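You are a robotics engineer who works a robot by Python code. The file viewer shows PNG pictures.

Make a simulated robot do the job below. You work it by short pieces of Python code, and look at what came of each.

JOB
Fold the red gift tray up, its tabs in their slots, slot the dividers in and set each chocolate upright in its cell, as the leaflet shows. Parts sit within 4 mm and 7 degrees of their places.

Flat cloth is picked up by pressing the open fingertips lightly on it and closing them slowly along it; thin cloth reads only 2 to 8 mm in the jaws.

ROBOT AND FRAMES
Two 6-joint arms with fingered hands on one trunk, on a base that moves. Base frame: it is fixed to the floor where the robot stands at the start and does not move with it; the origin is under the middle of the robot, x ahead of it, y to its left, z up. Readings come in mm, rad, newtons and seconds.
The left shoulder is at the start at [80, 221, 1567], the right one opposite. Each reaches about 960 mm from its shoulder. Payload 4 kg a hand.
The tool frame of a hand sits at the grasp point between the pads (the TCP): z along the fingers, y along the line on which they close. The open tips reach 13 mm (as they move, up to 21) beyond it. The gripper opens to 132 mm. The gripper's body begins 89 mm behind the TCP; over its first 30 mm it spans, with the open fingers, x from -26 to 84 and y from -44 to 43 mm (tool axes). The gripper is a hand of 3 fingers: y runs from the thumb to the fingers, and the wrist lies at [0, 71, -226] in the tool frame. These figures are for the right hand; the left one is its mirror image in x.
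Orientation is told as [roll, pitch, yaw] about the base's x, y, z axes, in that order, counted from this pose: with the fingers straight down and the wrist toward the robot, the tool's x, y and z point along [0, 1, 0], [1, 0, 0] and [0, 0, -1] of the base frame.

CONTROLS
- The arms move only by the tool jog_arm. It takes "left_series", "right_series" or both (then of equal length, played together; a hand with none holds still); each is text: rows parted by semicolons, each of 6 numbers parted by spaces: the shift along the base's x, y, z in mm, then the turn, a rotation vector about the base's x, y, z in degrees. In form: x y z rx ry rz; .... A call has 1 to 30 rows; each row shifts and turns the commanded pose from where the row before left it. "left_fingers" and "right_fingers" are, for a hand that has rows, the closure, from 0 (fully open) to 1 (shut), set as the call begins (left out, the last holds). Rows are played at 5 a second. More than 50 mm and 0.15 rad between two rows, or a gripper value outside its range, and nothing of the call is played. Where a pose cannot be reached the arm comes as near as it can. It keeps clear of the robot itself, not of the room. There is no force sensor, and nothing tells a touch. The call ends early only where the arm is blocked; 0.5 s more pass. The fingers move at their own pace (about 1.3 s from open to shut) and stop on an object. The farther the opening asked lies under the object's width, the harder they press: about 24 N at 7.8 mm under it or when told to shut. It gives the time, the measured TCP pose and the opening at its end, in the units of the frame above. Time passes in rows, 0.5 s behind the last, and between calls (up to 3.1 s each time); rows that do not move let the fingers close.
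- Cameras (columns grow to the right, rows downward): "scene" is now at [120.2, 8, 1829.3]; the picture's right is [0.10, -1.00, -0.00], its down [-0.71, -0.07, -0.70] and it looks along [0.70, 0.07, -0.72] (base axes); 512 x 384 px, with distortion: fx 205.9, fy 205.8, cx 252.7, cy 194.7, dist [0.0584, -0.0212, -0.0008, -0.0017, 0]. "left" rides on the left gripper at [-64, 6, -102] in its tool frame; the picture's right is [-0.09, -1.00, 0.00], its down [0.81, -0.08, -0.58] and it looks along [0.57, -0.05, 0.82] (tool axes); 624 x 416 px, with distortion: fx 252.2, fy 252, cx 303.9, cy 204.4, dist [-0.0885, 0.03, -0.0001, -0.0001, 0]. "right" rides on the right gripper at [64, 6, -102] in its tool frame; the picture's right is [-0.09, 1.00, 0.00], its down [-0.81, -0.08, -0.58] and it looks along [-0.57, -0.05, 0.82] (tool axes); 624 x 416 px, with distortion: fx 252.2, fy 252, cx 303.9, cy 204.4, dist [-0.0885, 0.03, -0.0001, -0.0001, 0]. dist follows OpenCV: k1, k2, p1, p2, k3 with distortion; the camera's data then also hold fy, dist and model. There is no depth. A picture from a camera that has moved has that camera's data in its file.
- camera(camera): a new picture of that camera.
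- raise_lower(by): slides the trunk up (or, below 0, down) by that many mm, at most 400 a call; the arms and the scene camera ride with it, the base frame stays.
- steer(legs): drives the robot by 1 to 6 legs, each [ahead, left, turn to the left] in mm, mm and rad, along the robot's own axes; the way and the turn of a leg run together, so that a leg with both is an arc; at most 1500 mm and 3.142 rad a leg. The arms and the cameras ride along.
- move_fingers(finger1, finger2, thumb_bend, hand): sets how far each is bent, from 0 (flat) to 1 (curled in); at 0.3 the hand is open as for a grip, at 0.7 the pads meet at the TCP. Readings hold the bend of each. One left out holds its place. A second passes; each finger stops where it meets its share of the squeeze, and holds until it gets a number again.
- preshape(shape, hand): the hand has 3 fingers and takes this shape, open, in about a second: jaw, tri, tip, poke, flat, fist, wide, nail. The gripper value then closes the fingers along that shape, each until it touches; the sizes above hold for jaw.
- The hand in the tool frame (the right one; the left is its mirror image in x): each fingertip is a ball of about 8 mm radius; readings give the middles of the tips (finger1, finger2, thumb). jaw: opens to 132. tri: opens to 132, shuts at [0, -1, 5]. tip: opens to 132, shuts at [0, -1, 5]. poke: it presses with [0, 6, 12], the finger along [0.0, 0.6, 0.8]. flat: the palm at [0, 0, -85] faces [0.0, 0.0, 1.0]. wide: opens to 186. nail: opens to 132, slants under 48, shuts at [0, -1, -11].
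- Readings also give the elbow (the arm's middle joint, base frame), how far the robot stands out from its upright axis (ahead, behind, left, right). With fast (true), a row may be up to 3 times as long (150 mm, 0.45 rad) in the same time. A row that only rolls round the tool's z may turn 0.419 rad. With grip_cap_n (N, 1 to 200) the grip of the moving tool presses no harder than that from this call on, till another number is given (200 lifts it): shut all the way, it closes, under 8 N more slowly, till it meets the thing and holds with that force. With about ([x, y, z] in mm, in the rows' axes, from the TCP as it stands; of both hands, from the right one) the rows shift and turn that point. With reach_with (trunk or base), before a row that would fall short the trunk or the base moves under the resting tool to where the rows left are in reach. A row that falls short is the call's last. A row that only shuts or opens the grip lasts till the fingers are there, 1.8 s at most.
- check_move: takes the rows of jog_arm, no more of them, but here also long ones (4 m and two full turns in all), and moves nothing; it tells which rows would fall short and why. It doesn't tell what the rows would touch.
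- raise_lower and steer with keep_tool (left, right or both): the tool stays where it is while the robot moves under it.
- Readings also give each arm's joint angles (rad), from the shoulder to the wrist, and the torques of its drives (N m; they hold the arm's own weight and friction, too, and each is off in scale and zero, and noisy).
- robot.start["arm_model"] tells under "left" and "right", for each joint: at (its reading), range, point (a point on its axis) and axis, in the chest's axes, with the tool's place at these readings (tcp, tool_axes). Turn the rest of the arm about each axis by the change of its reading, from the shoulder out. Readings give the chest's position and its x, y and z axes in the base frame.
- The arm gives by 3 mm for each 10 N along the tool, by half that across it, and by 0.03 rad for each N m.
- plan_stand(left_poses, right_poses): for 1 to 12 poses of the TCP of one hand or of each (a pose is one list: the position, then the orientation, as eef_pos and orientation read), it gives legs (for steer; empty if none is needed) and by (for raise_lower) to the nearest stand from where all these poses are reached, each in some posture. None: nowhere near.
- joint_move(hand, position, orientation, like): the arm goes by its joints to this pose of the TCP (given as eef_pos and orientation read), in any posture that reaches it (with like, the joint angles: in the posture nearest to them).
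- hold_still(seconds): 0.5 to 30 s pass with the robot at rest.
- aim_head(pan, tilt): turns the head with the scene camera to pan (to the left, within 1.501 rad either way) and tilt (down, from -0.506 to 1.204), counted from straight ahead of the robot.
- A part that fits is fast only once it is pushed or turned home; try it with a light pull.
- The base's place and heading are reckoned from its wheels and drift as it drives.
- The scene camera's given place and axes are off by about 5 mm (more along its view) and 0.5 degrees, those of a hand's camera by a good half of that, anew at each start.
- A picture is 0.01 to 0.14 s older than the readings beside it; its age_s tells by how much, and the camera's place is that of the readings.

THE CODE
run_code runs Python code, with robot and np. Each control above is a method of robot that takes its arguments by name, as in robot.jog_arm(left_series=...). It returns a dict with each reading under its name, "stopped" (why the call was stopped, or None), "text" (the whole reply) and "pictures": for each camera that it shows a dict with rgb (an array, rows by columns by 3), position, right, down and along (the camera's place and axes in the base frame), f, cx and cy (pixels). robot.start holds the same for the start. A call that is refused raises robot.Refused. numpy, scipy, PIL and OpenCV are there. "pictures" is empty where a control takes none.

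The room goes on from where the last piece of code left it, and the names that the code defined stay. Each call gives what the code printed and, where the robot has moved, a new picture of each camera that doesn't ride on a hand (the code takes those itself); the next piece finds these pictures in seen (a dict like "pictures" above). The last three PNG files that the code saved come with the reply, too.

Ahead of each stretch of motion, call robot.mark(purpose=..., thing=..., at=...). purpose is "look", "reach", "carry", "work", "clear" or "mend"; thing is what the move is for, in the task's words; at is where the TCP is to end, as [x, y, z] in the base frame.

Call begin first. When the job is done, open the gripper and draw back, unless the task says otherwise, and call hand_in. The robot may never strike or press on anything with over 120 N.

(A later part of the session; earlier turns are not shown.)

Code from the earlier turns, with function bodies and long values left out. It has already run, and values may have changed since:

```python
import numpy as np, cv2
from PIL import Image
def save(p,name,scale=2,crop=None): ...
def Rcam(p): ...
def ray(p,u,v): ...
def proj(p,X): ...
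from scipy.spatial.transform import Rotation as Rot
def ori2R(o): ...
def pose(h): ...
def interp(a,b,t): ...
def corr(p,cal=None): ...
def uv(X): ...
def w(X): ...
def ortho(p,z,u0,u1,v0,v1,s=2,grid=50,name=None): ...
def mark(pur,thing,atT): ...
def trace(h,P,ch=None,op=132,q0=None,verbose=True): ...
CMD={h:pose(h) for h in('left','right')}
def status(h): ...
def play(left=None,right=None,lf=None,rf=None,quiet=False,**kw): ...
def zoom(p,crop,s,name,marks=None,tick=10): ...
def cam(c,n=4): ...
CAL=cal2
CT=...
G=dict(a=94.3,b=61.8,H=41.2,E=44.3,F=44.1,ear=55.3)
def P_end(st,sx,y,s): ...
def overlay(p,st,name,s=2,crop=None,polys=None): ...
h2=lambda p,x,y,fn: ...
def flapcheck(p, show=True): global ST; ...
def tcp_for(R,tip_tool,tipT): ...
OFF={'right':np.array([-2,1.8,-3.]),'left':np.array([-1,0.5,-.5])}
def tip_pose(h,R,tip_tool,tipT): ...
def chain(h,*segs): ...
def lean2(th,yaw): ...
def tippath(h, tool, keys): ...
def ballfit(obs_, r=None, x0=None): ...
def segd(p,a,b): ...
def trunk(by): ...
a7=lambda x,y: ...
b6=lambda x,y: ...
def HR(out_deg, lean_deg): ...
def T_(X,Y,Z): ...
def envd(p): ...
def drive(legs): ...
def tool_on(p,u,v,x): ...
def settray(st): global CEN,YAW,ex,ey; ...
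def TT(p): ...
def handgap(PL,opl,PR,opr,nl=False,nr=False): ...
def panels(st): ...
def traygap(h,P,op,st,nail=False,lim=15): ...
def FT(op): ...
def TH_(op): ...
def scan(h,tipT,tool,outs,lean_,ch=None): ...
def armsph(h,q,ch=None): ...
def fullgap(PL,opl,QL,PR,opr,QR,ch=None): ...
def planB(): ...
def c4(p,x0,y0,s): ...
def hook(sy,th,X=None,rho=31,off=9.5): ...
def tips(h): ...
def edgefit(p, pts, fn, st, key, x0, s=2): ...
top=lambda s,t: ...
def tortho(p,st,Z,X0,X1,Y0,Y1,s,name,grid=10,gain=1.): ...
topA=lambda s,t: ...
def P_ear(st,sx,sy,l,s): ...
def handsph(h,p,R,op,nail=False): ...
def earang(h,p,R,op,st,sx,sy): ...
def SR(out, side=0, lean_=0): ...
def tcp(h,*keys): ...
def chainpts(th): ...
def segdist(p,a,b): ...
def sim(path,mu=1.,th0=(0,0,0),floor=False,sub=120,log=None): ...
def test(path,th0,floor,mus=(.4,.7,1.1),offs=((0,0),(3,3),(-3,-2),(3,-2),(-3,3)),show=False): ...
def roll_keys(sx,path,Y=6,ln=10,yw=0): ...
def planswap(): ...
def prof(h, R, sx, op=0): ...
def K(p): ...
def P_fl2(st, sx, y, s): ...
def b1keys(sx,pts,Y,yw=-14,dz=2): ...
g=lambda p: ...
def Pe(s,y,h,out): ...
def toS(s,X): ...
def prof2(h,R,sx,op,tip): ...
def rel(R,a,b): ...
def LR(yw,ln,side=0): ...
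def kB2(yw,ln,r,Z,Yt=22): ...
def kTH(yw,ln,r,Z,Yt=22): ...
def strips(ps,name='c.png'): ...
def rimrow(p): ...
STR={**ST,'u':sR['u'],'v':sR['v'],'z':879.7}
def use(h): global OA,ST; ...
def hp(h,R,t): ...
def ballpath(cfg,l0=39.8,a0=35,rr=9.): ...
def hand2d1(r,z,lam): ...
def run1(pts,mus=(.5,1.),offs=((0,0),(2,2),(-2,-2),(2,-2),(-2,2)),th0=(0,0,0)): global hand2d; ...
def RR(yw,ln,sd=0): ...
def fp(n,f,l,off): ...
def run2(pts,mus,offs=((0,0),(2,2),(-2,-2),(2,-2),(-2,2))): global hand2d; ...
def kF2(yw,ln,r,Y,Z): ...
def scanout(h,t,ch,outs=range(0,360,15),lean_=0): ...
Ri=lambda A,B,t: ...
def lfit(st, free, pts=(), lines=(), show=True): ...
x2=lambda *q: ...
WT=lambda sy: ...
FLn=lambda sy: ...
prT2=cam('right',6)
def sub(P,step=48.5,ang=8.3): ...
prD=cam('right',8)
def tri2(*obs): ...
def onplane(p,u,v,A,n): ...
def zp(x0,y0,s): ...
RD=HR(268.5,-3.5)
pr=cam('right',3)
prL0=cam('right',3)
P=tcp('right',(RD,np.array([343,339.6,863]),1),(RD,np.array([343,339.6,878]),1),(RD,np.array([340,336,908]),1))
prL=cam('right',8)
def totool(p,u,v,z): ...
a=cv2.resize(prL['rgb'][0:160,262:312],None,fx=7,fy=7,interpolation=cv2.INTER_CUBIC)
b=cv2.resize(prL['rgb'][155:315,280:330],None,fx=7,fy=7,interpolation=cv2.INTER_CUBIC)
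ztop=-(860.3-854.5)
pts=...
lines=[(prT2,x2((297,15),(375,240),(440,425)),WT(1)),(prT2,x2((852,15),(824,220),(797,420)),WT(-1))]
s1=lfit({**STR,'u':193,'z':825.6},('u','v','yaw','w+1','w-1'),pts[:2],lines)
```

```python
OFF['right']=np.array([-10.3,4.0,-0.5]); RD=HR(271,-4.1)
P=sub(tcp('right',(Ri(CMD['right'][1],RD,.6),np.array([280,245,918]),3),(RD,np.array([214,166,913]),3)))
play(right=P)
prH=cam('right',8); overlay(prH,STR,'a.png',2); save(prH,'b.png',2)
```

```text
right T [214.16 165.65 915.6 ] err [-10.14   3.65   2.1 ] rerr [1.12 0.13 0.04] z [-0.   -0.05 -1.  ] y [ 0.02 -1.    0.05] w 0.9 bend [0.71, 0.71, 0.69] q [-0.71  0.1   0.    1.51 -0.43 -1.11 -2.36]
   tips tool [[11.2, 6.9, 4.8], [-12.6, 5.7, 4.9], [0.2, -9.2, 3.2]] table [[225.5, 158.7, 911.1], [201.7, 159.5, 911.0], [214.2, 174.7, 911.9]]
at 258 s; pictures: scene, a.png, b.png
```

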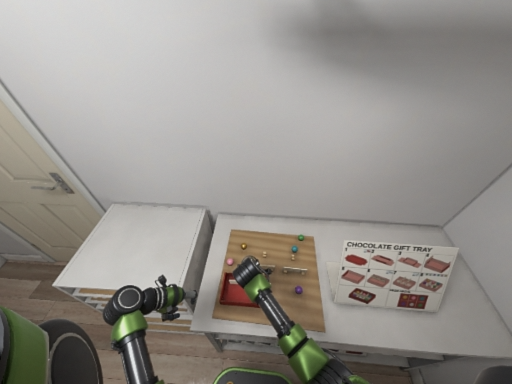

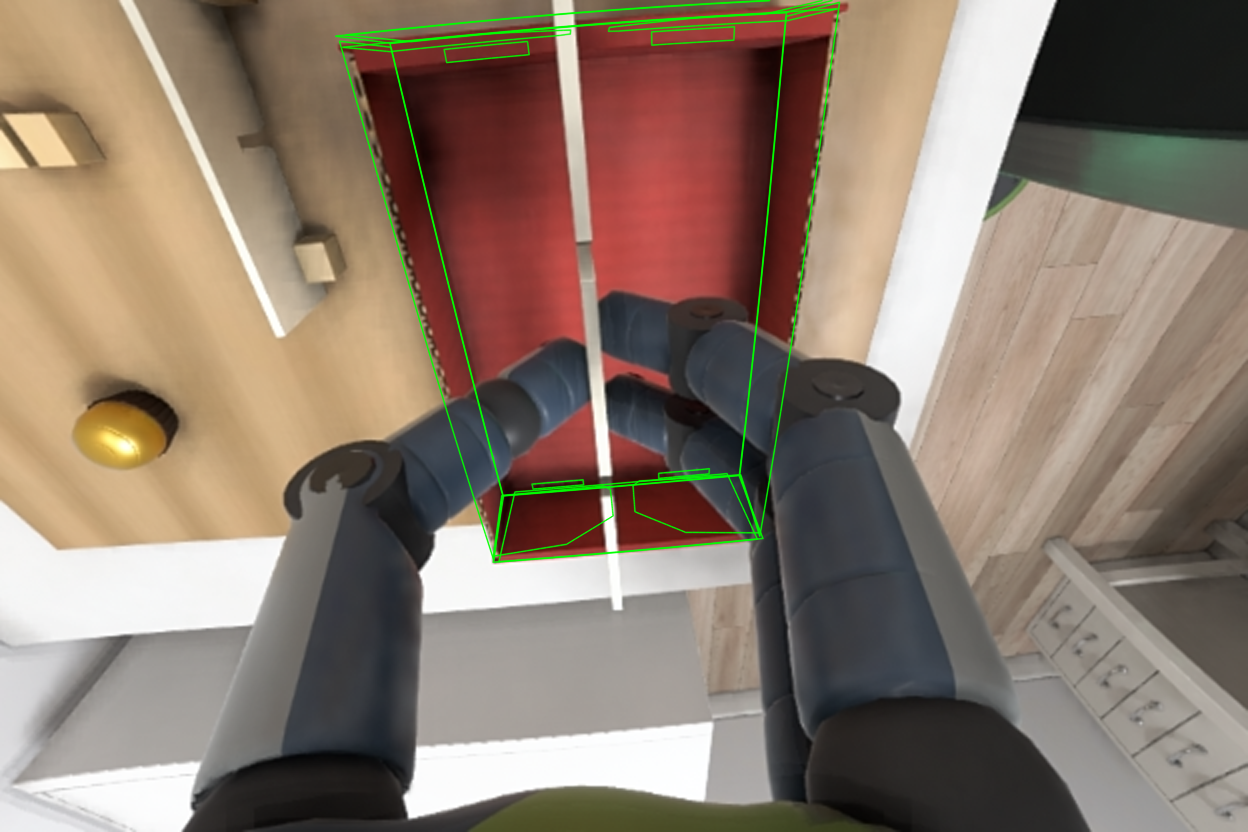

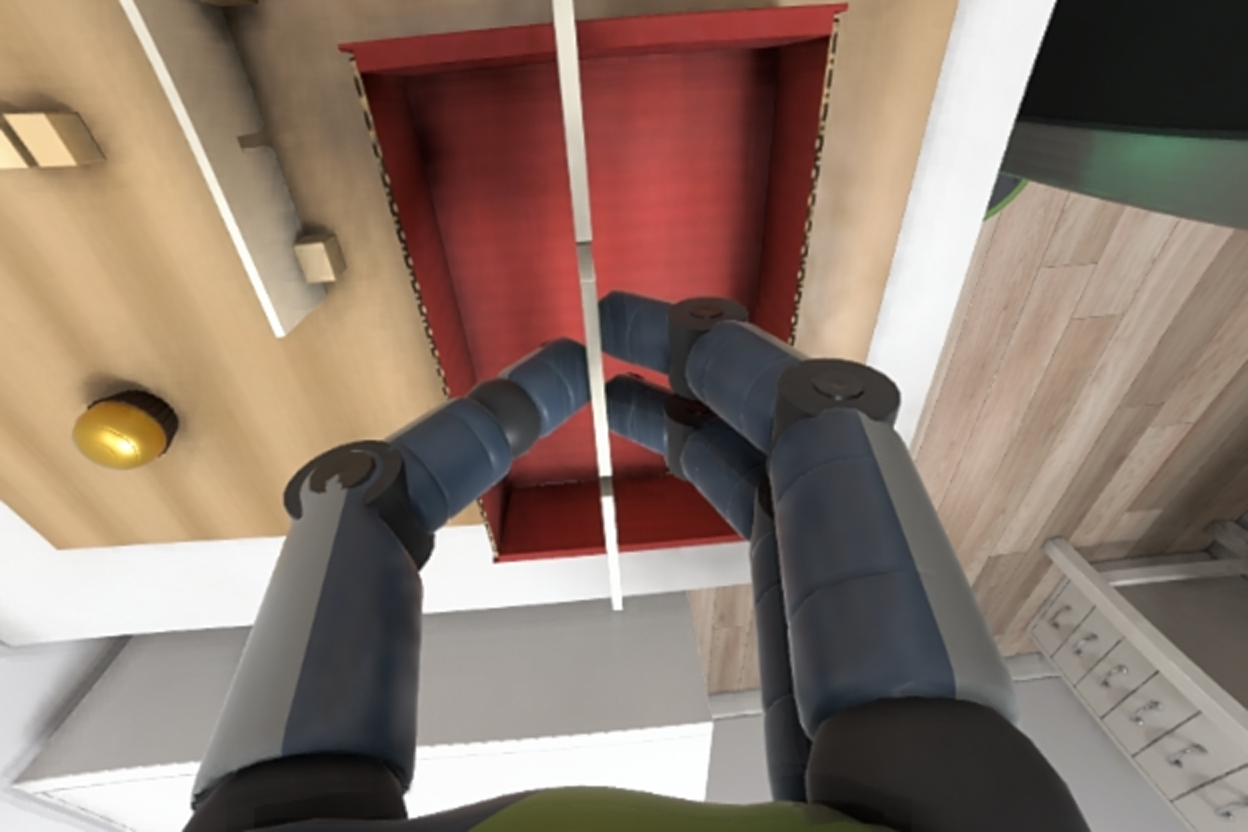

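```python
pts=[h2(prH,493,562,lambda s:np.array([-97.2,60.9,42.6])),h2(prH,338,46,lambda s:np.array([97.2,60.9,42.1])),h2(prH,847,5,lambda s:np.array([97.2,-60.9,42.1])),
     h2(prH,360,73,lambda s:np.array([s['ri'],58.3,42.6])),h2(prH,831,36,lambda s:np.array([s['ri'],-58.3,42.6]))]
lines=[(prH,x2((364,100),(399,220),(441,380)),WT(1)),(prH,x2((829,80),(810,220),(795,330)),WT(-1)),(prH,x2((650,549),(730,543)),lambda s:([-97.2,-50,42.6],[-97.2,50,42.6]))]
s=lfit({**STR,'ri':90.8},('u','v','z','yaw','w+1','w-1','ri'),pts,lines); sH=s
s=lfit({**STR,'ri':90.8},('u','v','yaw','w+1','w-1','ri'),pts,lines)
STR.update(sH); use('right')
p,R=pose('right')
for nm,t in (('top+',[60,1.9,-4]),('top-',[-60,-1.3,-4]),('bot+',[60,-0.1,31.5]),('bot-',[-60,-3.3,31.5])): print(nm,TT(uv(p+R@np.array(t))).round(1))
```

```text
{'u': 188.22, 'v': 157.92, 'z': 824.17, 'yaw': -0.36, 'w+1': 92.47, 'w-1': 91.3, 'ri': 90.86} res [ 0.9  1.3  1.5 -1.4 -1.5 -0.2 -0.3 -0.2 -0.4  0.2 -0.   0.8 -0.8 -0.3 -0.1  0.5  1.3  0.6]
{'u': 188.22, 'v': 157.92, 'yaw': -0.34, 'w+1': 93.19, 'w-1': 92.15, 'ri': 90.75} res [ 0.8  2.6  0.3 -1.4 -0.2 -0.5 -1.4  0.2  0.8  0.3  0.   0.8 -0.9 -0.3 -0.1  0.5  2.5  1.7]
top+ [85.9  7.7 95.4]
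top- [-34.1   7.9  95.5]
bot+ [85.8  7.8 59.8]
bot- [-34.2   8.1  59.9]
at 258 s; pictures: none, as the robot has not moved
```

```python
OFF['right']=np.array([-10.3,3.9,1.5])
P=tcp('right',(RD,T_(3,1,85),1),(RD,T_(-.5,0,79),1),(RD,T_(-.5,0,66),1),(RD,T_(-.5,0,48),1),(RD,T_(-.5,0,37),1))
play(right=P); print(TT(uv(pose('right')[0])))
pr=cam('right',6); overlay(pr,STR,'a.png',2)
```

```text
right T [188.86 157.26 861.5 ] err [-9.16  3.23  1.83] rerr [0.95 0.08 0.16] z [ 0.   -0.05 -1.  ] y [ 0.02 -1.    0.05] w 0.9 bend [0.71, 0.71, 0.69] q [-0.77  0.15  0.    1.29 -0.5  -0.99 -2.22]
   tips tool [[11.2, 6.9, 4.8], [-12.6, 5.7, 4.9], [0.2, -9.2, 3.2]] table [[200.2, 150.3, 857.1], [176.4, 151.0, 856.9], [188.9, 166.3, 857.8]]
[ 0.64 -0.66 37.33]
at 259 s; pictures: scene, a.png
```

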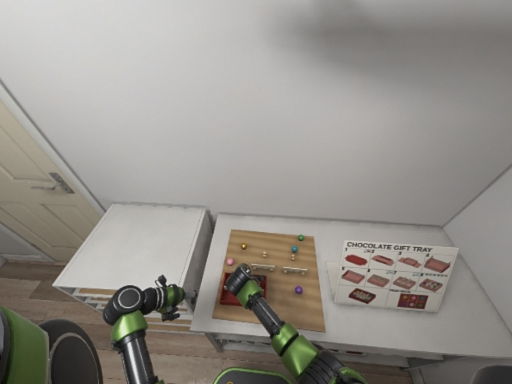

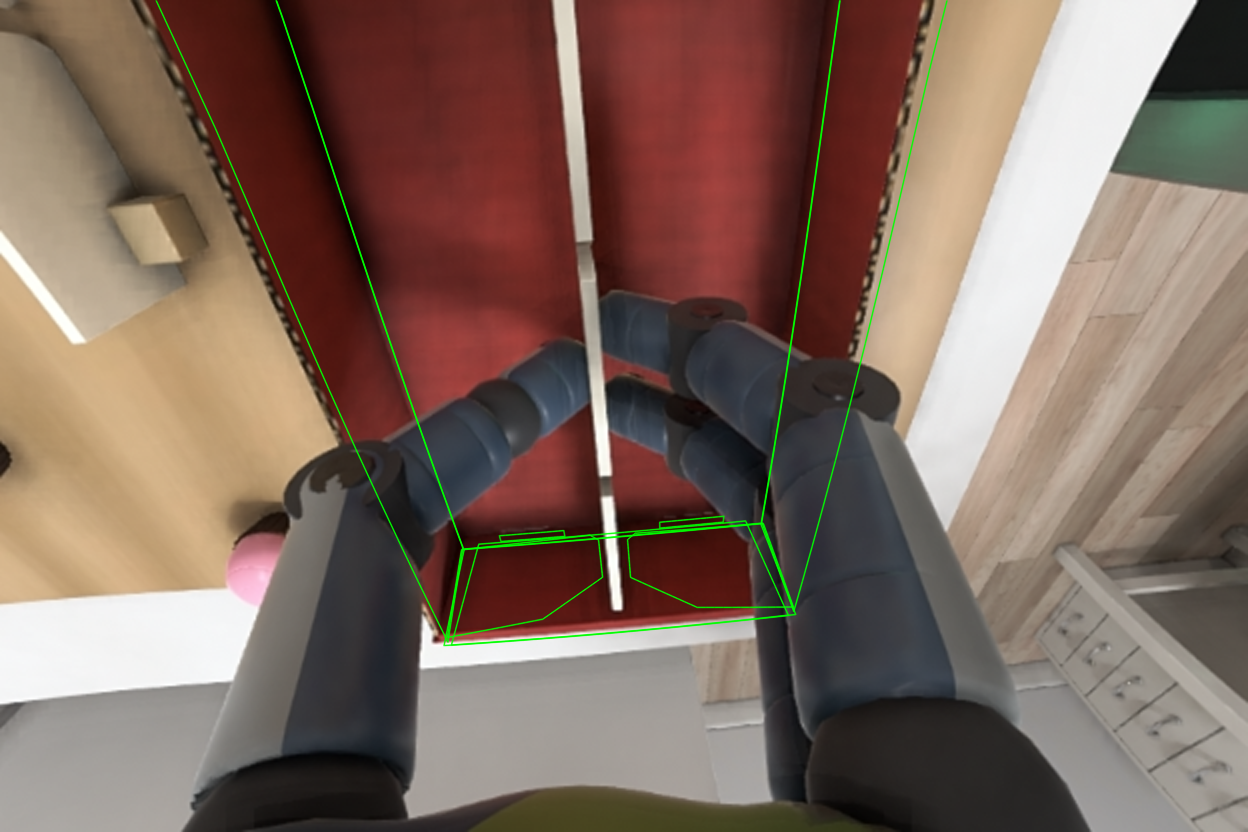

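```python
prI=pr
pts=[h2(pr,433,641,lambda s:np.array([-97.2,60.9,42.6]))]
lines=[(pr,x2((150,5),(240,215),(335,425)),WT(1)),(pr,x2((928,5),(885,200),(856,340)),WT(-1)),(pr,x2((520,636),(700,621)),lambda s:([-97.2,-50,42.6],[-97.2,50,42.6])),(pr,x2((520,531),(700,514)),lambda s:([-90.8,-50,1],[-90.8,50,1]))]
s=lfit(STR,('u','v','yaw'),pts,lines); s2=lfit(STR,('u','v','z','yaw'),pts,lines)
zoom(pr,(200,245,390,335),6,'a.png')
p,R=pose('right'); settray(s)
for nm,t in (('top+',[60,1.9,-4]),('top-',[-60,-1.3,-4]),('bot+',[60,-0.1,31.5]),('bot-',[-60,-3.3,31.5]),('end',[-86.5,-2,-4])): print(nm,TT(uv(p+R@np.array(t))).round(1))
use('right'); ps=cam('scene',8); overlay(ps,STR,'b.png',8,(205,255,300,320))
```

```text
{'u': 192.12, 'v': 160.19, 'yaw': -0.54} res [-0.1  0.4  1.7 -0.2  0.2 -1.1 -0.9  0.3 -0.1 -0.2 -0.4  0.4]
{'u': 191.41, 'v': 160.26, 'z': 823.66, 'yaw': -0.61} res [ 0.1  0.2  1.  -0.8 -0.2 -0.5 -0.3  0.9 -0.2 -0.3 -0.4  0.6]
top+ [56.8 -2.9 41.4]
top- [-63.3  -3.2  41.3]
bot+ [56.8 -2.8  5.8]
bot- [-63.3  -3.2   5.8]
end [-89.8  -3.3  41.3]
at 259 s; pictures: a.png, b.png
```

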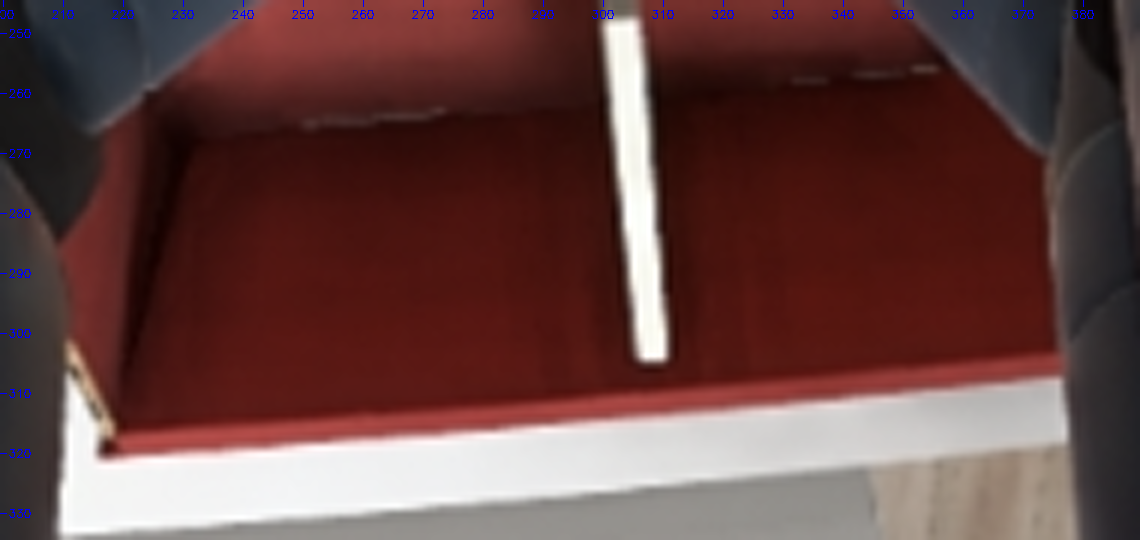

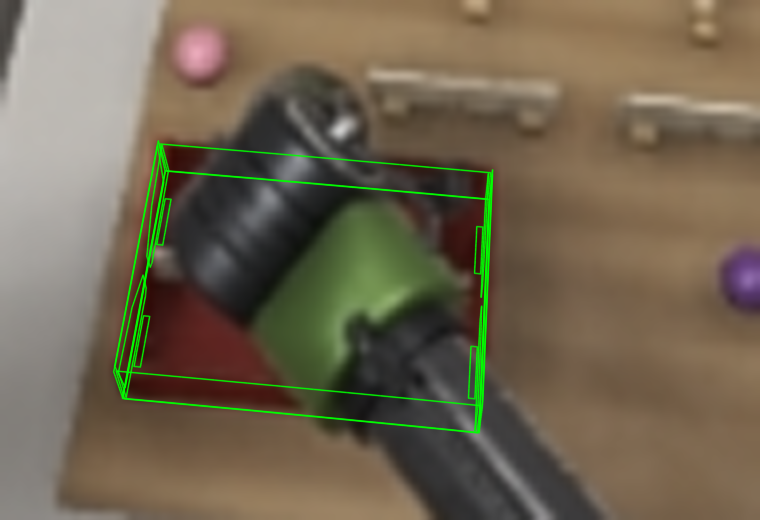

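```python
pts2=pts+[(pr,u,v,(lambda y:lambda s:np.array([-90.3,y,1.]))(y)) for u,v,y in((250,265.3,44),(273.5,263.3,20),(331.5,258.3,-20),(356,256,-44))]+[(pr,231.5,267.7,lambda s:np.array([-90.8,55.2,1.5]))]
for free in (('u','v','yaw'),('u','v','z','yaw','w+1','w-1'),('u','v','z','yaw','roll')):
    s=lfit(STR,free,pts2,lines); settray(s); print([TT(uv(p+R@np.array(t))).round(1).tolist() for t in([60,-0.1,31.5],[-86,-4,31.5])])
use('right')
```

```text
{'u': 192.14, 'v': 160.06, 'yaw': -0.37} res [ 0.6  0.4 -3.4  0.2  3.4 -0.3 -4.   0.4  1.7 -0.1  1.1 -0.3  1.9 -0.2 -0.  -1.  -1.   0.1 -0.  -0.3 -0.4  0.3]
[[56.7, -2.9, 5.8], [-89.3, -2.9, 5.7]]
{'u': 192.39, 'v': 159.63, 'z': 824.41, 'yaw': -0.55, 'w+1': 92.38, 'w-1': 92.69} res [ 0.5  0.4 -3.4  0.   3.5 -0.3 -3.8  0.4  1.9 -0.   1.1 -0.4  1.1 -0.8 -0.3 -0.5 -0.3  0.9  0.  -0.1 -0.5  0.4]
[[56.5, -2.3, 5.6], [-89.6, -2.7, 5.5]]
{'u': 191.62, 'v': 160.08, 'z': 823.75, 'yaw': -0.4, 'roll': -0.09} res [ 0.8  0.2 -3.3  0.1  3.4 -0.3 -4.1  0.5  1.5  0.   1.3 -0.3  1.3 -0.7 -0.4 -0.5 -0.5  0.6 -0.2 -0.4 -0.4  0.4]
[[57.3, -2.8, 6.2], [-88.8, -2.9, 6.2]]
at 259 s; pictures: none, as the robot has not moved
```

```python
for t in ([-86.5,-2,-4],[-86,-4,31.5],[60,1.9,-4]): print(proj(corr(pr),p+R@np.array(t))[0].round(1))
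print(totool(pr,308.1,304.3,-4),totool(pr,281.3,1.75,-4),totool(pr,300,200,-102),totool(prL,300,200,-102),totool(prH,300,200,-102))
print(np.array(pr['position'])-p, R.T@(np.array(pr['position'])-p), CT['right'][0], CAL['right'])
print(np.degrees(Rot.from_matrix((R.T@Rcam(pr))@CT['right'][1].T).as_rotvec()))
for q in (prL,prH,prD):
    R_=ori2R(q['S']['right_orientation']); print((R_.T@(np.array(q['position'])-q['S']['right_eef_pos'])).round(2),np.degrees(Rot.from_matrix((R_.T@Rcam(q))@CT['right'][1].T).as_rotvec()).round(2))
```

```text
[309.7 305.7]
[306.1 264.4]
[287.   44.2]
[-84.73  -2.92  -4.  ] [71.48  1.6  -4.  ] [  65.1     7.76 -102.  ] [  63.3     8.03 -102.  ] [  64.14    9.53 -102.  ]
[ 57.8 -29.3 100.5] [  64.69    4.49 -100.47] [  64.    6. -102.] [ 3.18  0.25  2.04 -0.17  0.21 -0.11]
[-0.08 -0.17  0.09]
[  63.31    4.81 -101.08] [-0.22  0.1   0.03]
[ 63.03   6.19 -99.44] [-0.15 -0.04  0.01]
[  62.55    5.31 -101.97] [ 0.11  0.09 -0.13]
at 259 s; pictures: none, as the robot has not moved
```

```python
def camfix(p,avg=False):
    h=p['cam']; P0=np.array(p['S'][h+'_eef_pos'],float); R=ori2R(p['S'][h+'_orientation'])
    if avg:
        Rc=Rcam(p)@CT[h][1].T; Pc=np.array(p['position'])-Rc@CT[h][0]; P0,R=interp((P0,R),(Pc,Rc),.5)
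    q=dict(p); q['position']=P0+R@CT[h][0]; q['right'],q['down'],q['along']=(R@CT[h][1]).T; q['P0'],q['R0']=P0,R; return q
def totool(p,u,v,z):
    o,d=ray(corr(p),u,v); o=p['R0'].T@(o-p['P0']); d=p['R0'].T@d; return (o+d*(z-o[2])/d[2]).round(2)
def camr(n=6): return camfix(cam('right',n),True)
def tT(p,t): return TT(uv(p['P0']+p['R0']@np.array(t,float)))
pI=camfix(prI,True)
print(totool(pI,300,200,-102),[totool(pI,*q,-4) for q in ((281.3,1.75),(291.8,119.8),(302.3,238.3),(303.3,247.8),(308.1,304.3))])
sw=lambda L,p:[(p,)+tuple(l[1:]) for l in L]
s=lfit(STR,('u','v','z','yaw'),sw(pts,pI),sw(lines,pI)); settray(s)
a,b=totool(pI,281.3,1.75,-4),totool(pI,308.1,304.3,-4); cy=totool(pI,300,200,-102); tl=(cy[1]-a[1]+.1)/98
print('tilt',np.degrees(tl),[tT(pI,t).round(1) for t in (a,b,a+[0,-35.5*tl,35.5],b+[0,-35.5*tl,35.5])]); sI=s; use('right')
```

```text
[  63.38    9.15 -102.  ] [array([71.21,  2.87, -4.  ]), array([34.2 ,  1.92, -4.  ]), array([-27.04,   0.26,  -4.  ]), array([-33.97,   0.15,  -4.  ]), array([-86.85,  -1.44,  -4.  ])]
{'u': 191.48, 'v': 159.55, 'z': 824.43, 'yaw': -0.52} res [ 0.1  0.2  1.  -0.8 -0.2 -0.4 -0.3  0.8 -0.2 -0.3 -0.4  0.5]
tilt 3.730072176463931 [array([68.8, -2.2, 40.3]), array([-89.3,  -2.4,  40.5]), array([68.7, -1.9,  4.8]), array([-89.4,  -2.1,   4.9])]
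at 259 s; pictures: none, as the robot has not moved
```

```python
import inspect
print(sI, STR, OFF)
status('right')
```

```text
{'u': 191.48428764234293, 'v': 159.55176583743653, 'z': 824.4324469664953, 'yaw': -0.518631685767373, 'pitch': 0, 'roll': 0, 'n-1': 90, 'f-1': 180, 'w+1': 92.46584009649618, 'w-1': 91.2995321901181, 'e+1+1': 90, 'e+1-1': 90, 'e-1+1': 90, 'e-1-1': 90, 'g-1': 90, 'n+1': 90, 'f+1': 180, 'g+1': 90, 'ri': 90.85639302928564} {'u': 188.22171140046254, 'v': 157.9196814163422, 'z': 824.1689049977891, 'yaw': -0.3574336459324347, 'pitch': 0, 'roll': 0, 'n-1': 90, 'f-1': 180, 'w+1': 92.46584009649618, 'w-1': 91.2995321901181, 'e+1+1': 90, 'e+1-1': 90, 'e-1+1': 90, 'e-1-1': 90, 'g-1': 90, 'n+1': 90, 'f+1': 180, 'g+1': 90, 'ri': 90.85639302928564} {'right': array([-10.3,   3.9,   1.5]), 'left': array([-3.5,  2.7, -6.5])}
right T [188.86 157.26 861.5 ] err [-9.16  3.23  1.83] rerr [0.95 0.08 0.16] z [ 0.   -0.05 -1.  ] y [ 0.02 -1.    0.05] w 0.9 bend [0.71, 0.71, 0.69] q [-0.77  0.15  0.    1.29 -0.5  -0.99 -2.22]
   tips tool [[11.2, 6.9, 4.8], [-12.6, 5.7, 4.9], [0.2, -9.2, 3.2]] table [[200.2, 150.3, 857.1], [176.4, 151.0, 856.9], [188.9, 166.3, 857.8]]
at 259 s; pictures: none, as the robot has not moved
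```

```python
STR.update(sI); use('right')
pA=camr(); save(pA,'a.png',2)
```

```text
at 259 s; pictures: a.png
```

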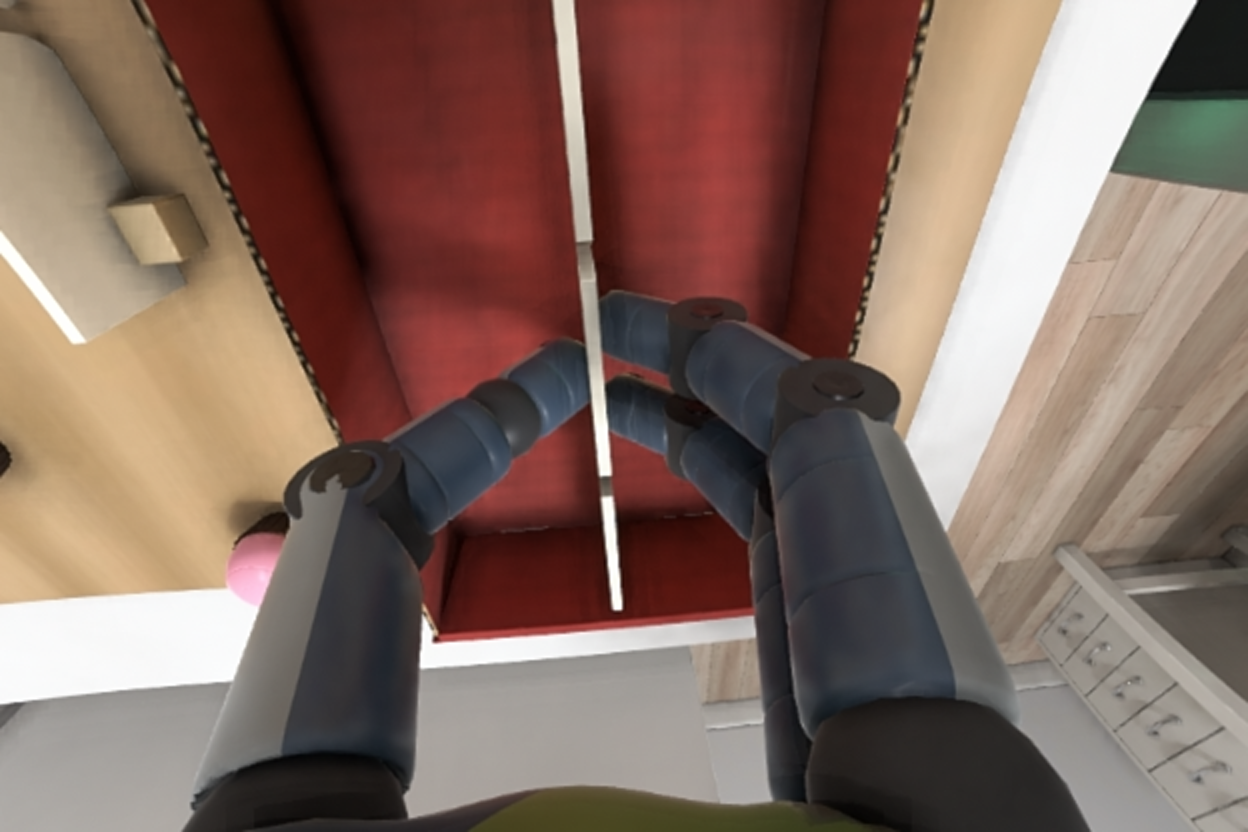

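```python
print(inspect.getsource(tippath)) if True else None
overlay(pA,sI,'a.png',2)
pS=cam('scene',6); 
c=proj(corr(pS),w([190,160,840]))[0]; print(c)
overlay(pS,sI,'b.png',8,(int(c[0])-60,int(c[1])-50,int(c[0])+70,int(c[1])+40))
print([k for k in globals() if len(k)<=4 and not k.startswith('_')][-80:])
```

```text
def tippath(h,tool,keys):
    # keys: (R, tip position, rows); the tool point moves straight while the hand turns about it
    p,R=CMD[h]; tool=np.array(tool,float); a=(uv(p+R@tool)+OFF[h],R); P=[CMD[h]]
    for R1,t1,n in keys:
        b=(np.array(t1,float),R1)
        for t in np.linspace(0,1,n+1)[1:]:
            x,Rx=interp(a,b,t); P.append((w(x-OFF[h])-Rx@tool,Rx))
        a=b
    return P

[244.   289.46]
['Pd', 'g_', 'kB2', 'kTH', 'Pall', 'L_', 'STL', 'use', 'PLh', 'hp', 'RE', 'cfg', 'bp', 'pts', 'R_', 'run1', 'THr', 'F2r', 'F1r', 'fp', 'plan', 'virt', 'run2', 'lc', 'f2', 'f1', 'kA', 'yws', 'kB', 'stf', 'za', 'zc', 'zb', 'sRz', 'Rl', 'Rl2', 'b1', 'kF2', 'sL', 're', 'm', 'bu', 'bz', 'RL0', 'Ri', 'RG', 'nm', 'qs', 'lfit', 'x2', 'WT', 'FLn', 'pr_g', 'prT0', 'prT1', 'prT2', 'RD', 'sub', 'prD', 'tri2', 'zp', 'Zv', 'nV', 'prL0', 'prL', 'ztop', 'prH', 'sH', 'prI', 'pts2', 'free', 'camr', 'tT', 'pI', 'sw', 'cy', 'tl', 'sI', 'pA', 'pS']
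at 259 s; pictures: a.png, b.png
```

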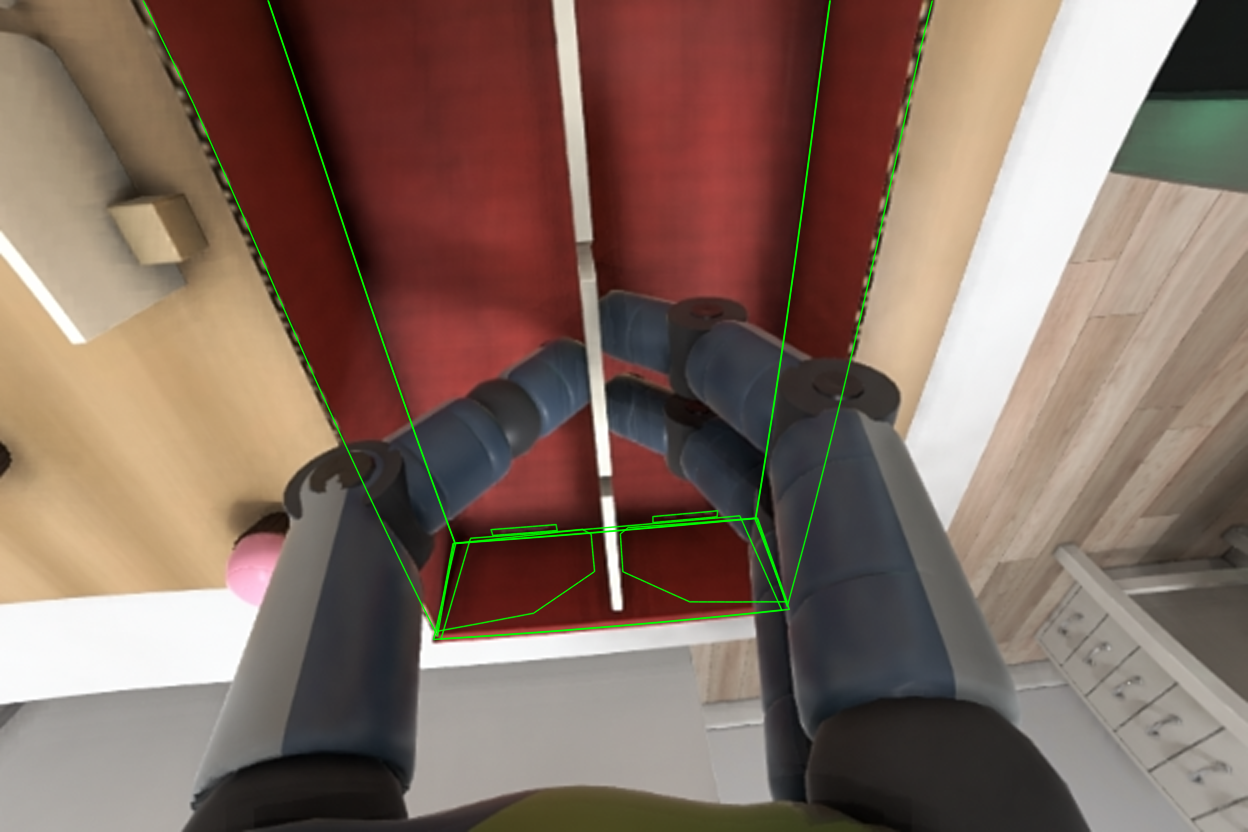

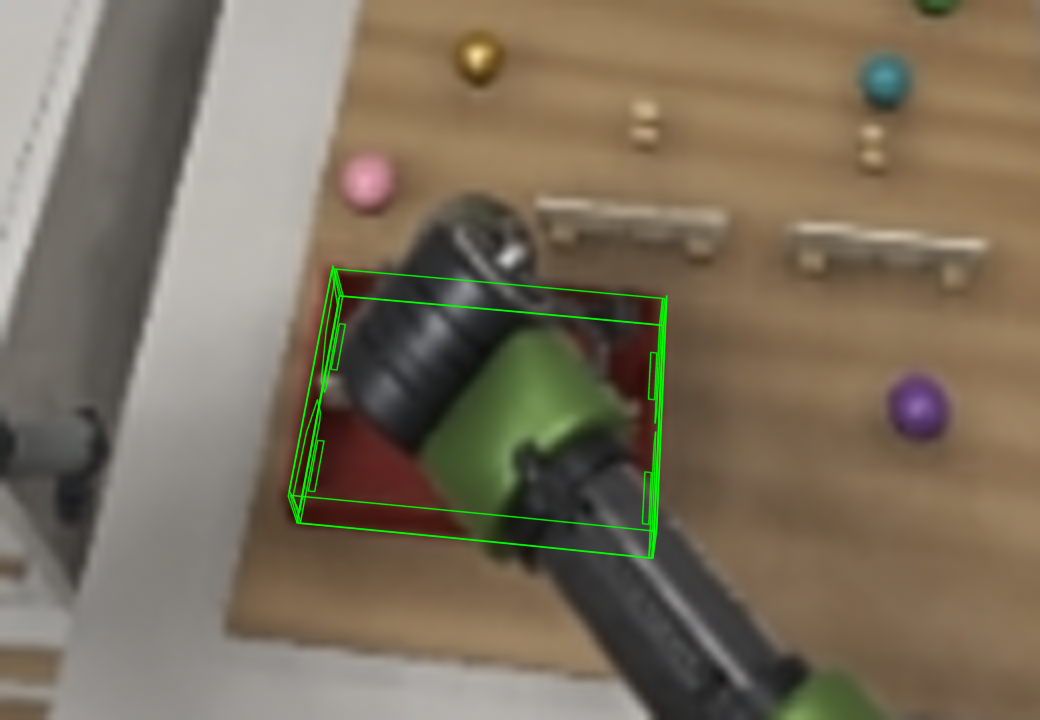

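```python
cur=uv(CMD['right'][0])+OFF['right']; print(cur)
tgt=cur+[1.3,2.0,-4.8]
mark('carry','long divider',tgt)
P=tcp('right',(RD,cur+[1.3,2.0,-1.0],1),(RD,tgt,2))
play(right=P,grip_cap_n=5)
pB=camr(); overlay(pB,sI,'a.png',2)
zoom(pB,(250,0,370,330),3,'b.png')
```

```text
[187.72 157.92 861.17]
right T [188.91 158.2  856.1 ] err [-10.41   2.18   1.23] rerr [0.95 0.19 0.15] z [-0.   -0.06 -1.  ] y [ 0.02 -1.    0.05] w 1.2 bend [0.7, 0.71, 0.69] q [-0.77  0.16  0.    1.26 -0.51 -0.97 -2.21]
   tips tool [[11.2, 6.9, 4.8], [-12.6, 5.7, 4.9], [-0.4, -8.2, 4.4]] table [[200.2, 151.3, 851.7], [176.4, 152.0, 851.6], [188.3, 166.1, 851.3]]
at 261 s; pictures: scene, a.png, b.png
```

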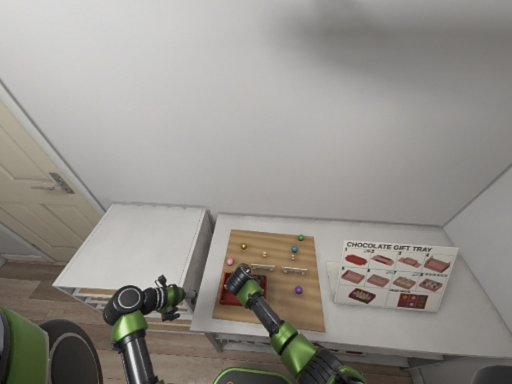

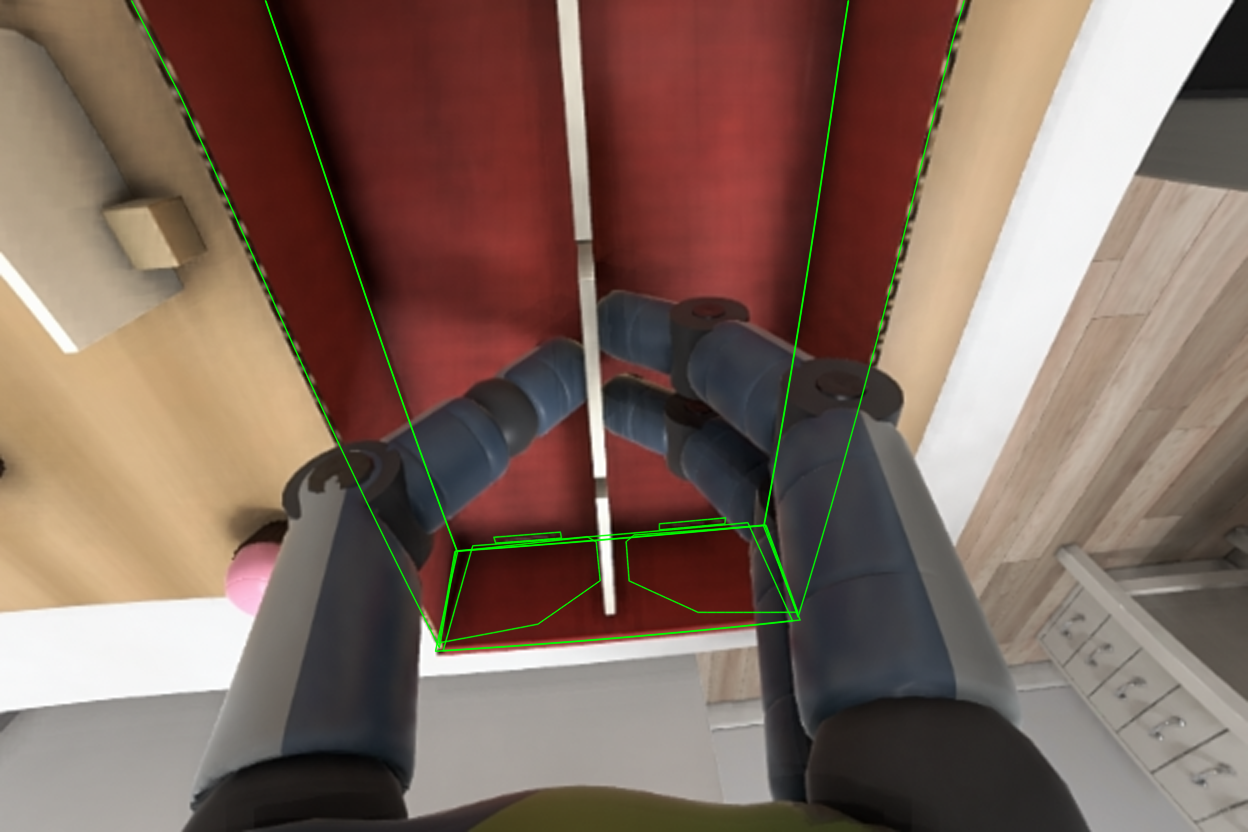

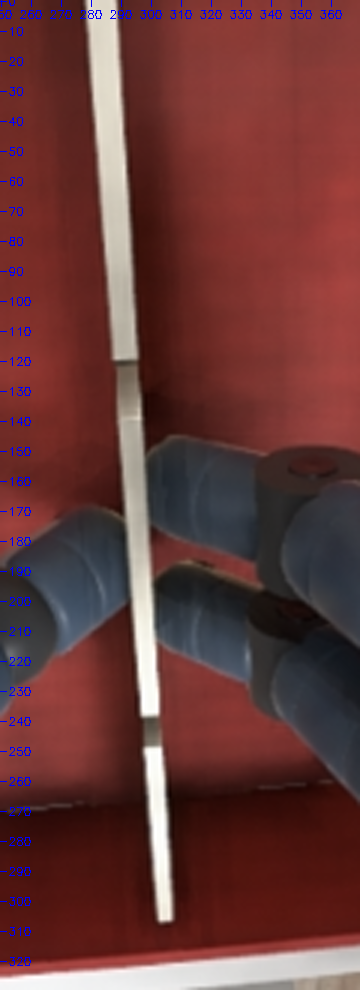

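```python
def ridge(p,ys,x0,x1,thr=None):
    g=p['rgb'][...,1].astype(float)+p['rgb'][...,2]; out=[]
    for y in ys:
        r=g[y,x0:x1]; i=r.argmax(); pk=r[i]
        def e(d):
            j=i
            bg=r[min(max(i+d*11,0),len(r)-1)]
            t=(pk+bg)/2
            while 0<j<len(r)-1 and r[j]>t: j+=d
            return j-d*(t-r[j])/(r[j-d]-r[j])
        a,b=e(-1),e(1); out.append((y,x0+(a+b)/2,b-a))
    return np.array(out)
for p in (pA,pB):
    rr=ridge(p,[5,30,60,90,115,255,270,285,300],262,325)
    for Z in (36.5,):
        print([ (TT(onplane(p,x,y,T_(0,0,Z),np.array([0,0,1.])))[:2].round(1).tolist(),round(wd,1)) for y,x,wd in rr])
    g=p['rgb'][...,1].astype(float)
    xs=lambda y:np.interp(y,rr[:,0],rr[:,1])
    prof=np.array([np.interp(xs(y),np.arange(624),g[y]) for y in range(0,320)])
    d=np.diff(prof)
    ed=[]
    for a,b,sg in ((112,126,-1),(232,243,-1),(244,254,1),(300,312,-1)):
        dd=np.clip(sg*d[a:b],0,None)**2; ed.append((np.arange(a,b)+.5)@dd/dd.sum())
    print(np.round(ed,2))
    for Z in (35.5,36.5,38,40): print(Z,[TT(onplane(p,xs(y),y,T_(0,0,Z),np.array([0,0,1.])))[:2].round(1).tolist() for y in ed])
    print('tool',[totool(p,xs(y),y,-3.5).tolist() for y in ed])
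```

```text
[([68.3, -2.2], np.float64(10.3)), ([61.3, -2.2], np.float64(10.2)), ([52.2, -2.3], np.float64(9.8)), ([42.0, -2.2], np.float64(9.2)), ([32.6, -2.3], np.float64(8.7)), ([-46.1, -2.4], np.float64(6.3)), ([-59.1, -2.4], np.float64(5.7)), ([-73.8, -2.5], np.float64(5.6)), ([-90.3, -2.6], np.float64(5.4))]
[120.26 237.53 247.72 304.7 ]
35.5 [[30.2, -2.3], [-33.4, -2.4], [-41.2, -2.4], [-97.5, -2.3]]
36.5 [[30.5, -2.3], [-32.5, -2.4], [-40.2, -2.4], [-95.9, -2.3]]
38 [[30.9, -2.3], [-31.1, -2.4], [-38.7, -2.4], [-93.6, -2.3]]
40 [[31.5, -2.3], [-29.3, -2.4], [-36.7, -2.4], [-90.5, -2.3]]
tool [[33.88, 1.85, -3.5], [-26.95, 0.24, -3.5], [-34.4, 0.03, -3.5], [-88.09, -1.62, -3.5]]
[([67.0, -0.9], np.float64(10.2)), ([60.4, -0.8], np.float64(9.6)), ([51.7, -0.6], np.float64(9.3)), ([42.0, -0.5], np.float64(8.7)), ([33.1, -0.3], np.float64(8.4)), ([-41.6, 0.9], np.float64(5.9)), ([-53.9, 1.1], np.float64(6.1)), ([-67.8, 1.4], np.float64(5.7)), ([-83.5, 1.7], np.float64(5.3))]
[119.46 238.28 248.43 306.72]
35.5 [[31.1, -0.3], [-30.1, 0.7], [-37.5, 0.8], [-92.8, 2.2]]
36.5 [[31.4, -0.3], [-29.2, 0.7], [-36.5, 0.8], [-91.2, 2.2]]
38 [[31.9, -0.3], [-27.8, 0.7], [-35.0, 0.8], [-88.8, 2.1]]
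40 [[32.5, -0.3], [-25.9, 0.6], [-33.0, 0.7], [-85.7, 2.1]]
tool [[34.2, 1.76, -3.5], [-27.38, -1.0, -3.5], [-34.82, -1.34, -3.5], [-90.25, -4.31, -3.5]]
at 261 s; pictures: none, as the robot has not moved
```

```python
mark('clear','long divider',tgt+[0,0,0])
P=[CMD['right']]*3
play(right=P,rf=1-26/132)
pC=camr(); save(pC,'a.png',2)
```

```text
right T [189.1  158.88 855.8 ] err [-10.22   2.85   0.93] rerr [0.95 0.19 0.15] z [-0.   -0.06 -1.  ] y [ 0.02 -1.    0.05] w 26.3 bend [0.62, 0.62, 0.62] q [-0.77  0.16  0.    1.25 -0.51 -0.97 -2.21]
   tips tool [[12.1, 20.8, 5.0], [-12.2, 21.2, 5.0], [0.4, -21.8, 4.0]] table [[201.6, 138.1, 851.9], [177.3, 137.2, 852.0], [189.1, 180.4, 850.6]]
at 262 s; pictures: scene, a.png
```

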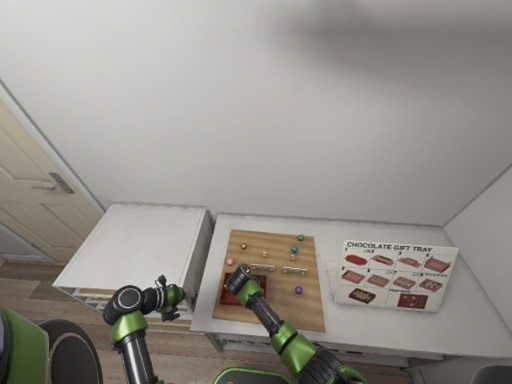

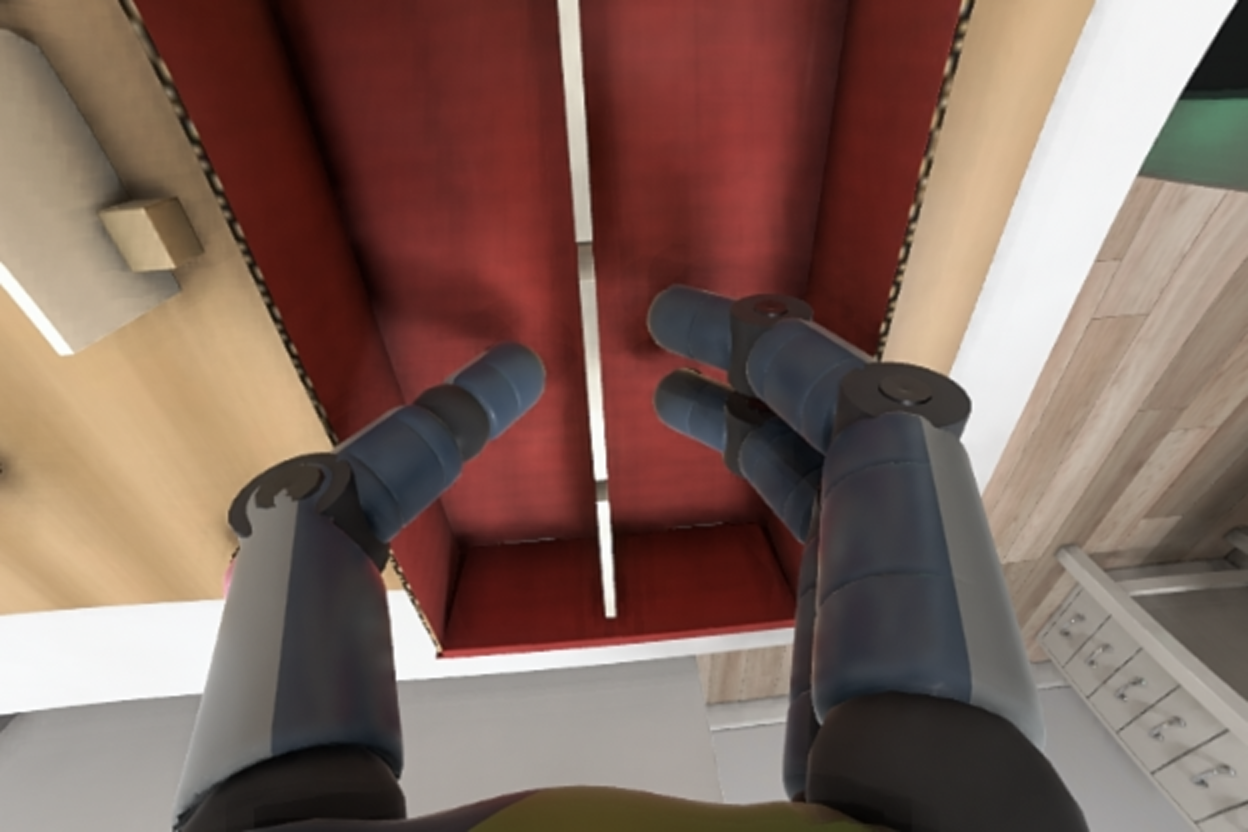

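```python
ortho(pC,860.3,190,330,230,300,8,10,'a.png')
pS=cam('scene',6)
ortho(pS,860.3,60,540,40,480,2.5,50,'b.png');
```

```text
at 262 s; pictures: a.png, b.png
```

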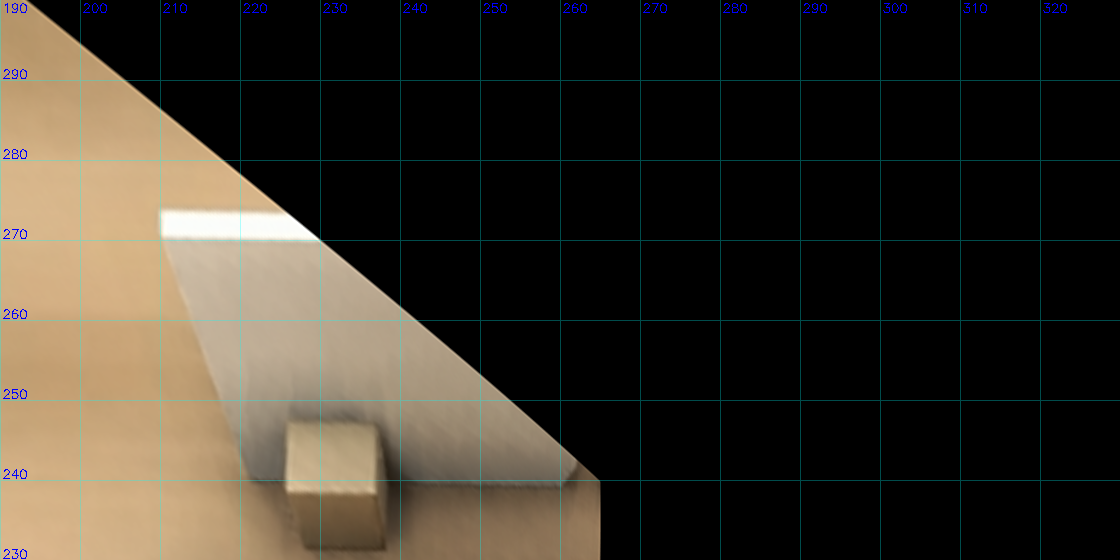

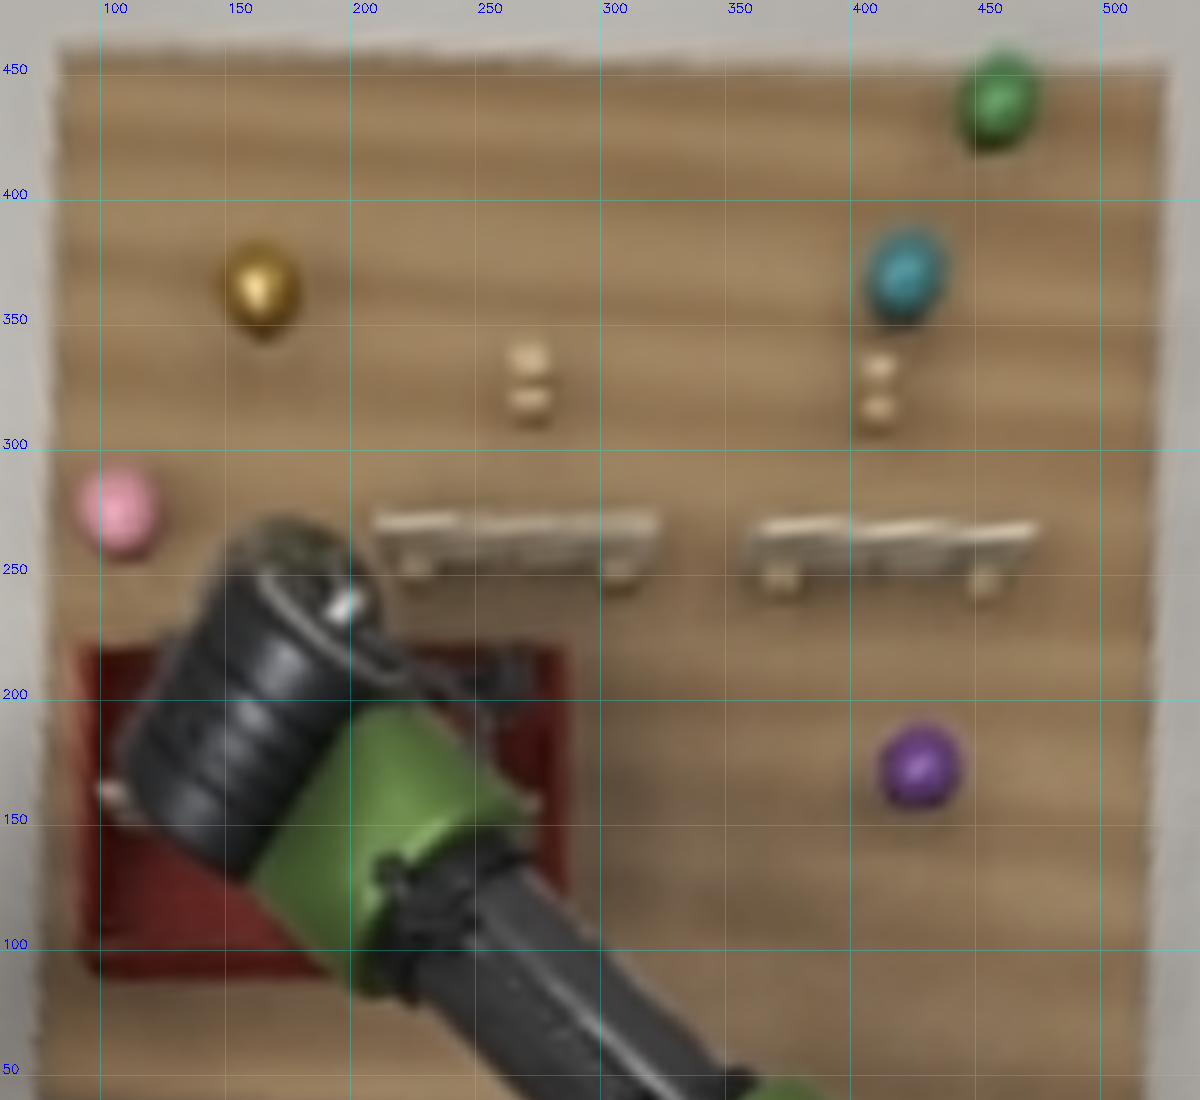

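```python
RA=HR(269.5,-3.5)
cur=uv(CMD['right'][0])+OFF['right']
Pfull=tcp('right',(RD,cur+[0,0,20],1),(RD,cur+[2,4,42],1),(Ri(RD,RA,.5),[210,210,908],2),(RA,[233,262,900],2),(RA,[236,271,884],1),(RA,[236,271,856],2))
for op in (26,20,14): print(op,traygap('right',Pfull[4:],op,sI))
Q=trace('right',Pfull,op=26)
P=sub(Pfull[:-2])
mark('reach','short divider',[236,271,884])
play(right=P)
pD=camr(); save(pD,'a.png',2); ortho(pD,860.3,190,330,230,300,8,10,'b.png');
```

```text
26 {'w+1': (11.1, 'f mid', 5)}
20 {'w+1': (13.4, 'f mid', 5)}
14 {}
right ikerr 0.0 maxdq 0.09 q6 -1.09 -0.81 q7 -2.47 -2.24 {'leaflet': (255, 'cam', 9), 'table': (15, 'finger', 0), 'cab': (242, 'hand', 0), 'wall': (267, 'finger', 9), 'div': (-8, 'finger', 9)}
right T [235.17 271.   885.6 ] err [-11.13   3.9    3.1 ] rerr [0.58 0.34 0.44] z [-0.01 -0.05 -1.  ] y [-0.   -1.    0.05] w 26.9 bend [0.62, 0.62, 0.62] q [-0.54  0.33  0.    1.11 -0.4  -0.9  -2.45]
   tips tool [[12.1, 20.8, 5.0], [-12.2, 21.2, 5.0], [0.4, -21.8, 4.0]] table [[247.2, 250.0, 881.6], [222.9, 249.6, 881.8], [235.6, 292.6, 880.5]]
at 264 s; pictures: scene, a.png, b.png
```

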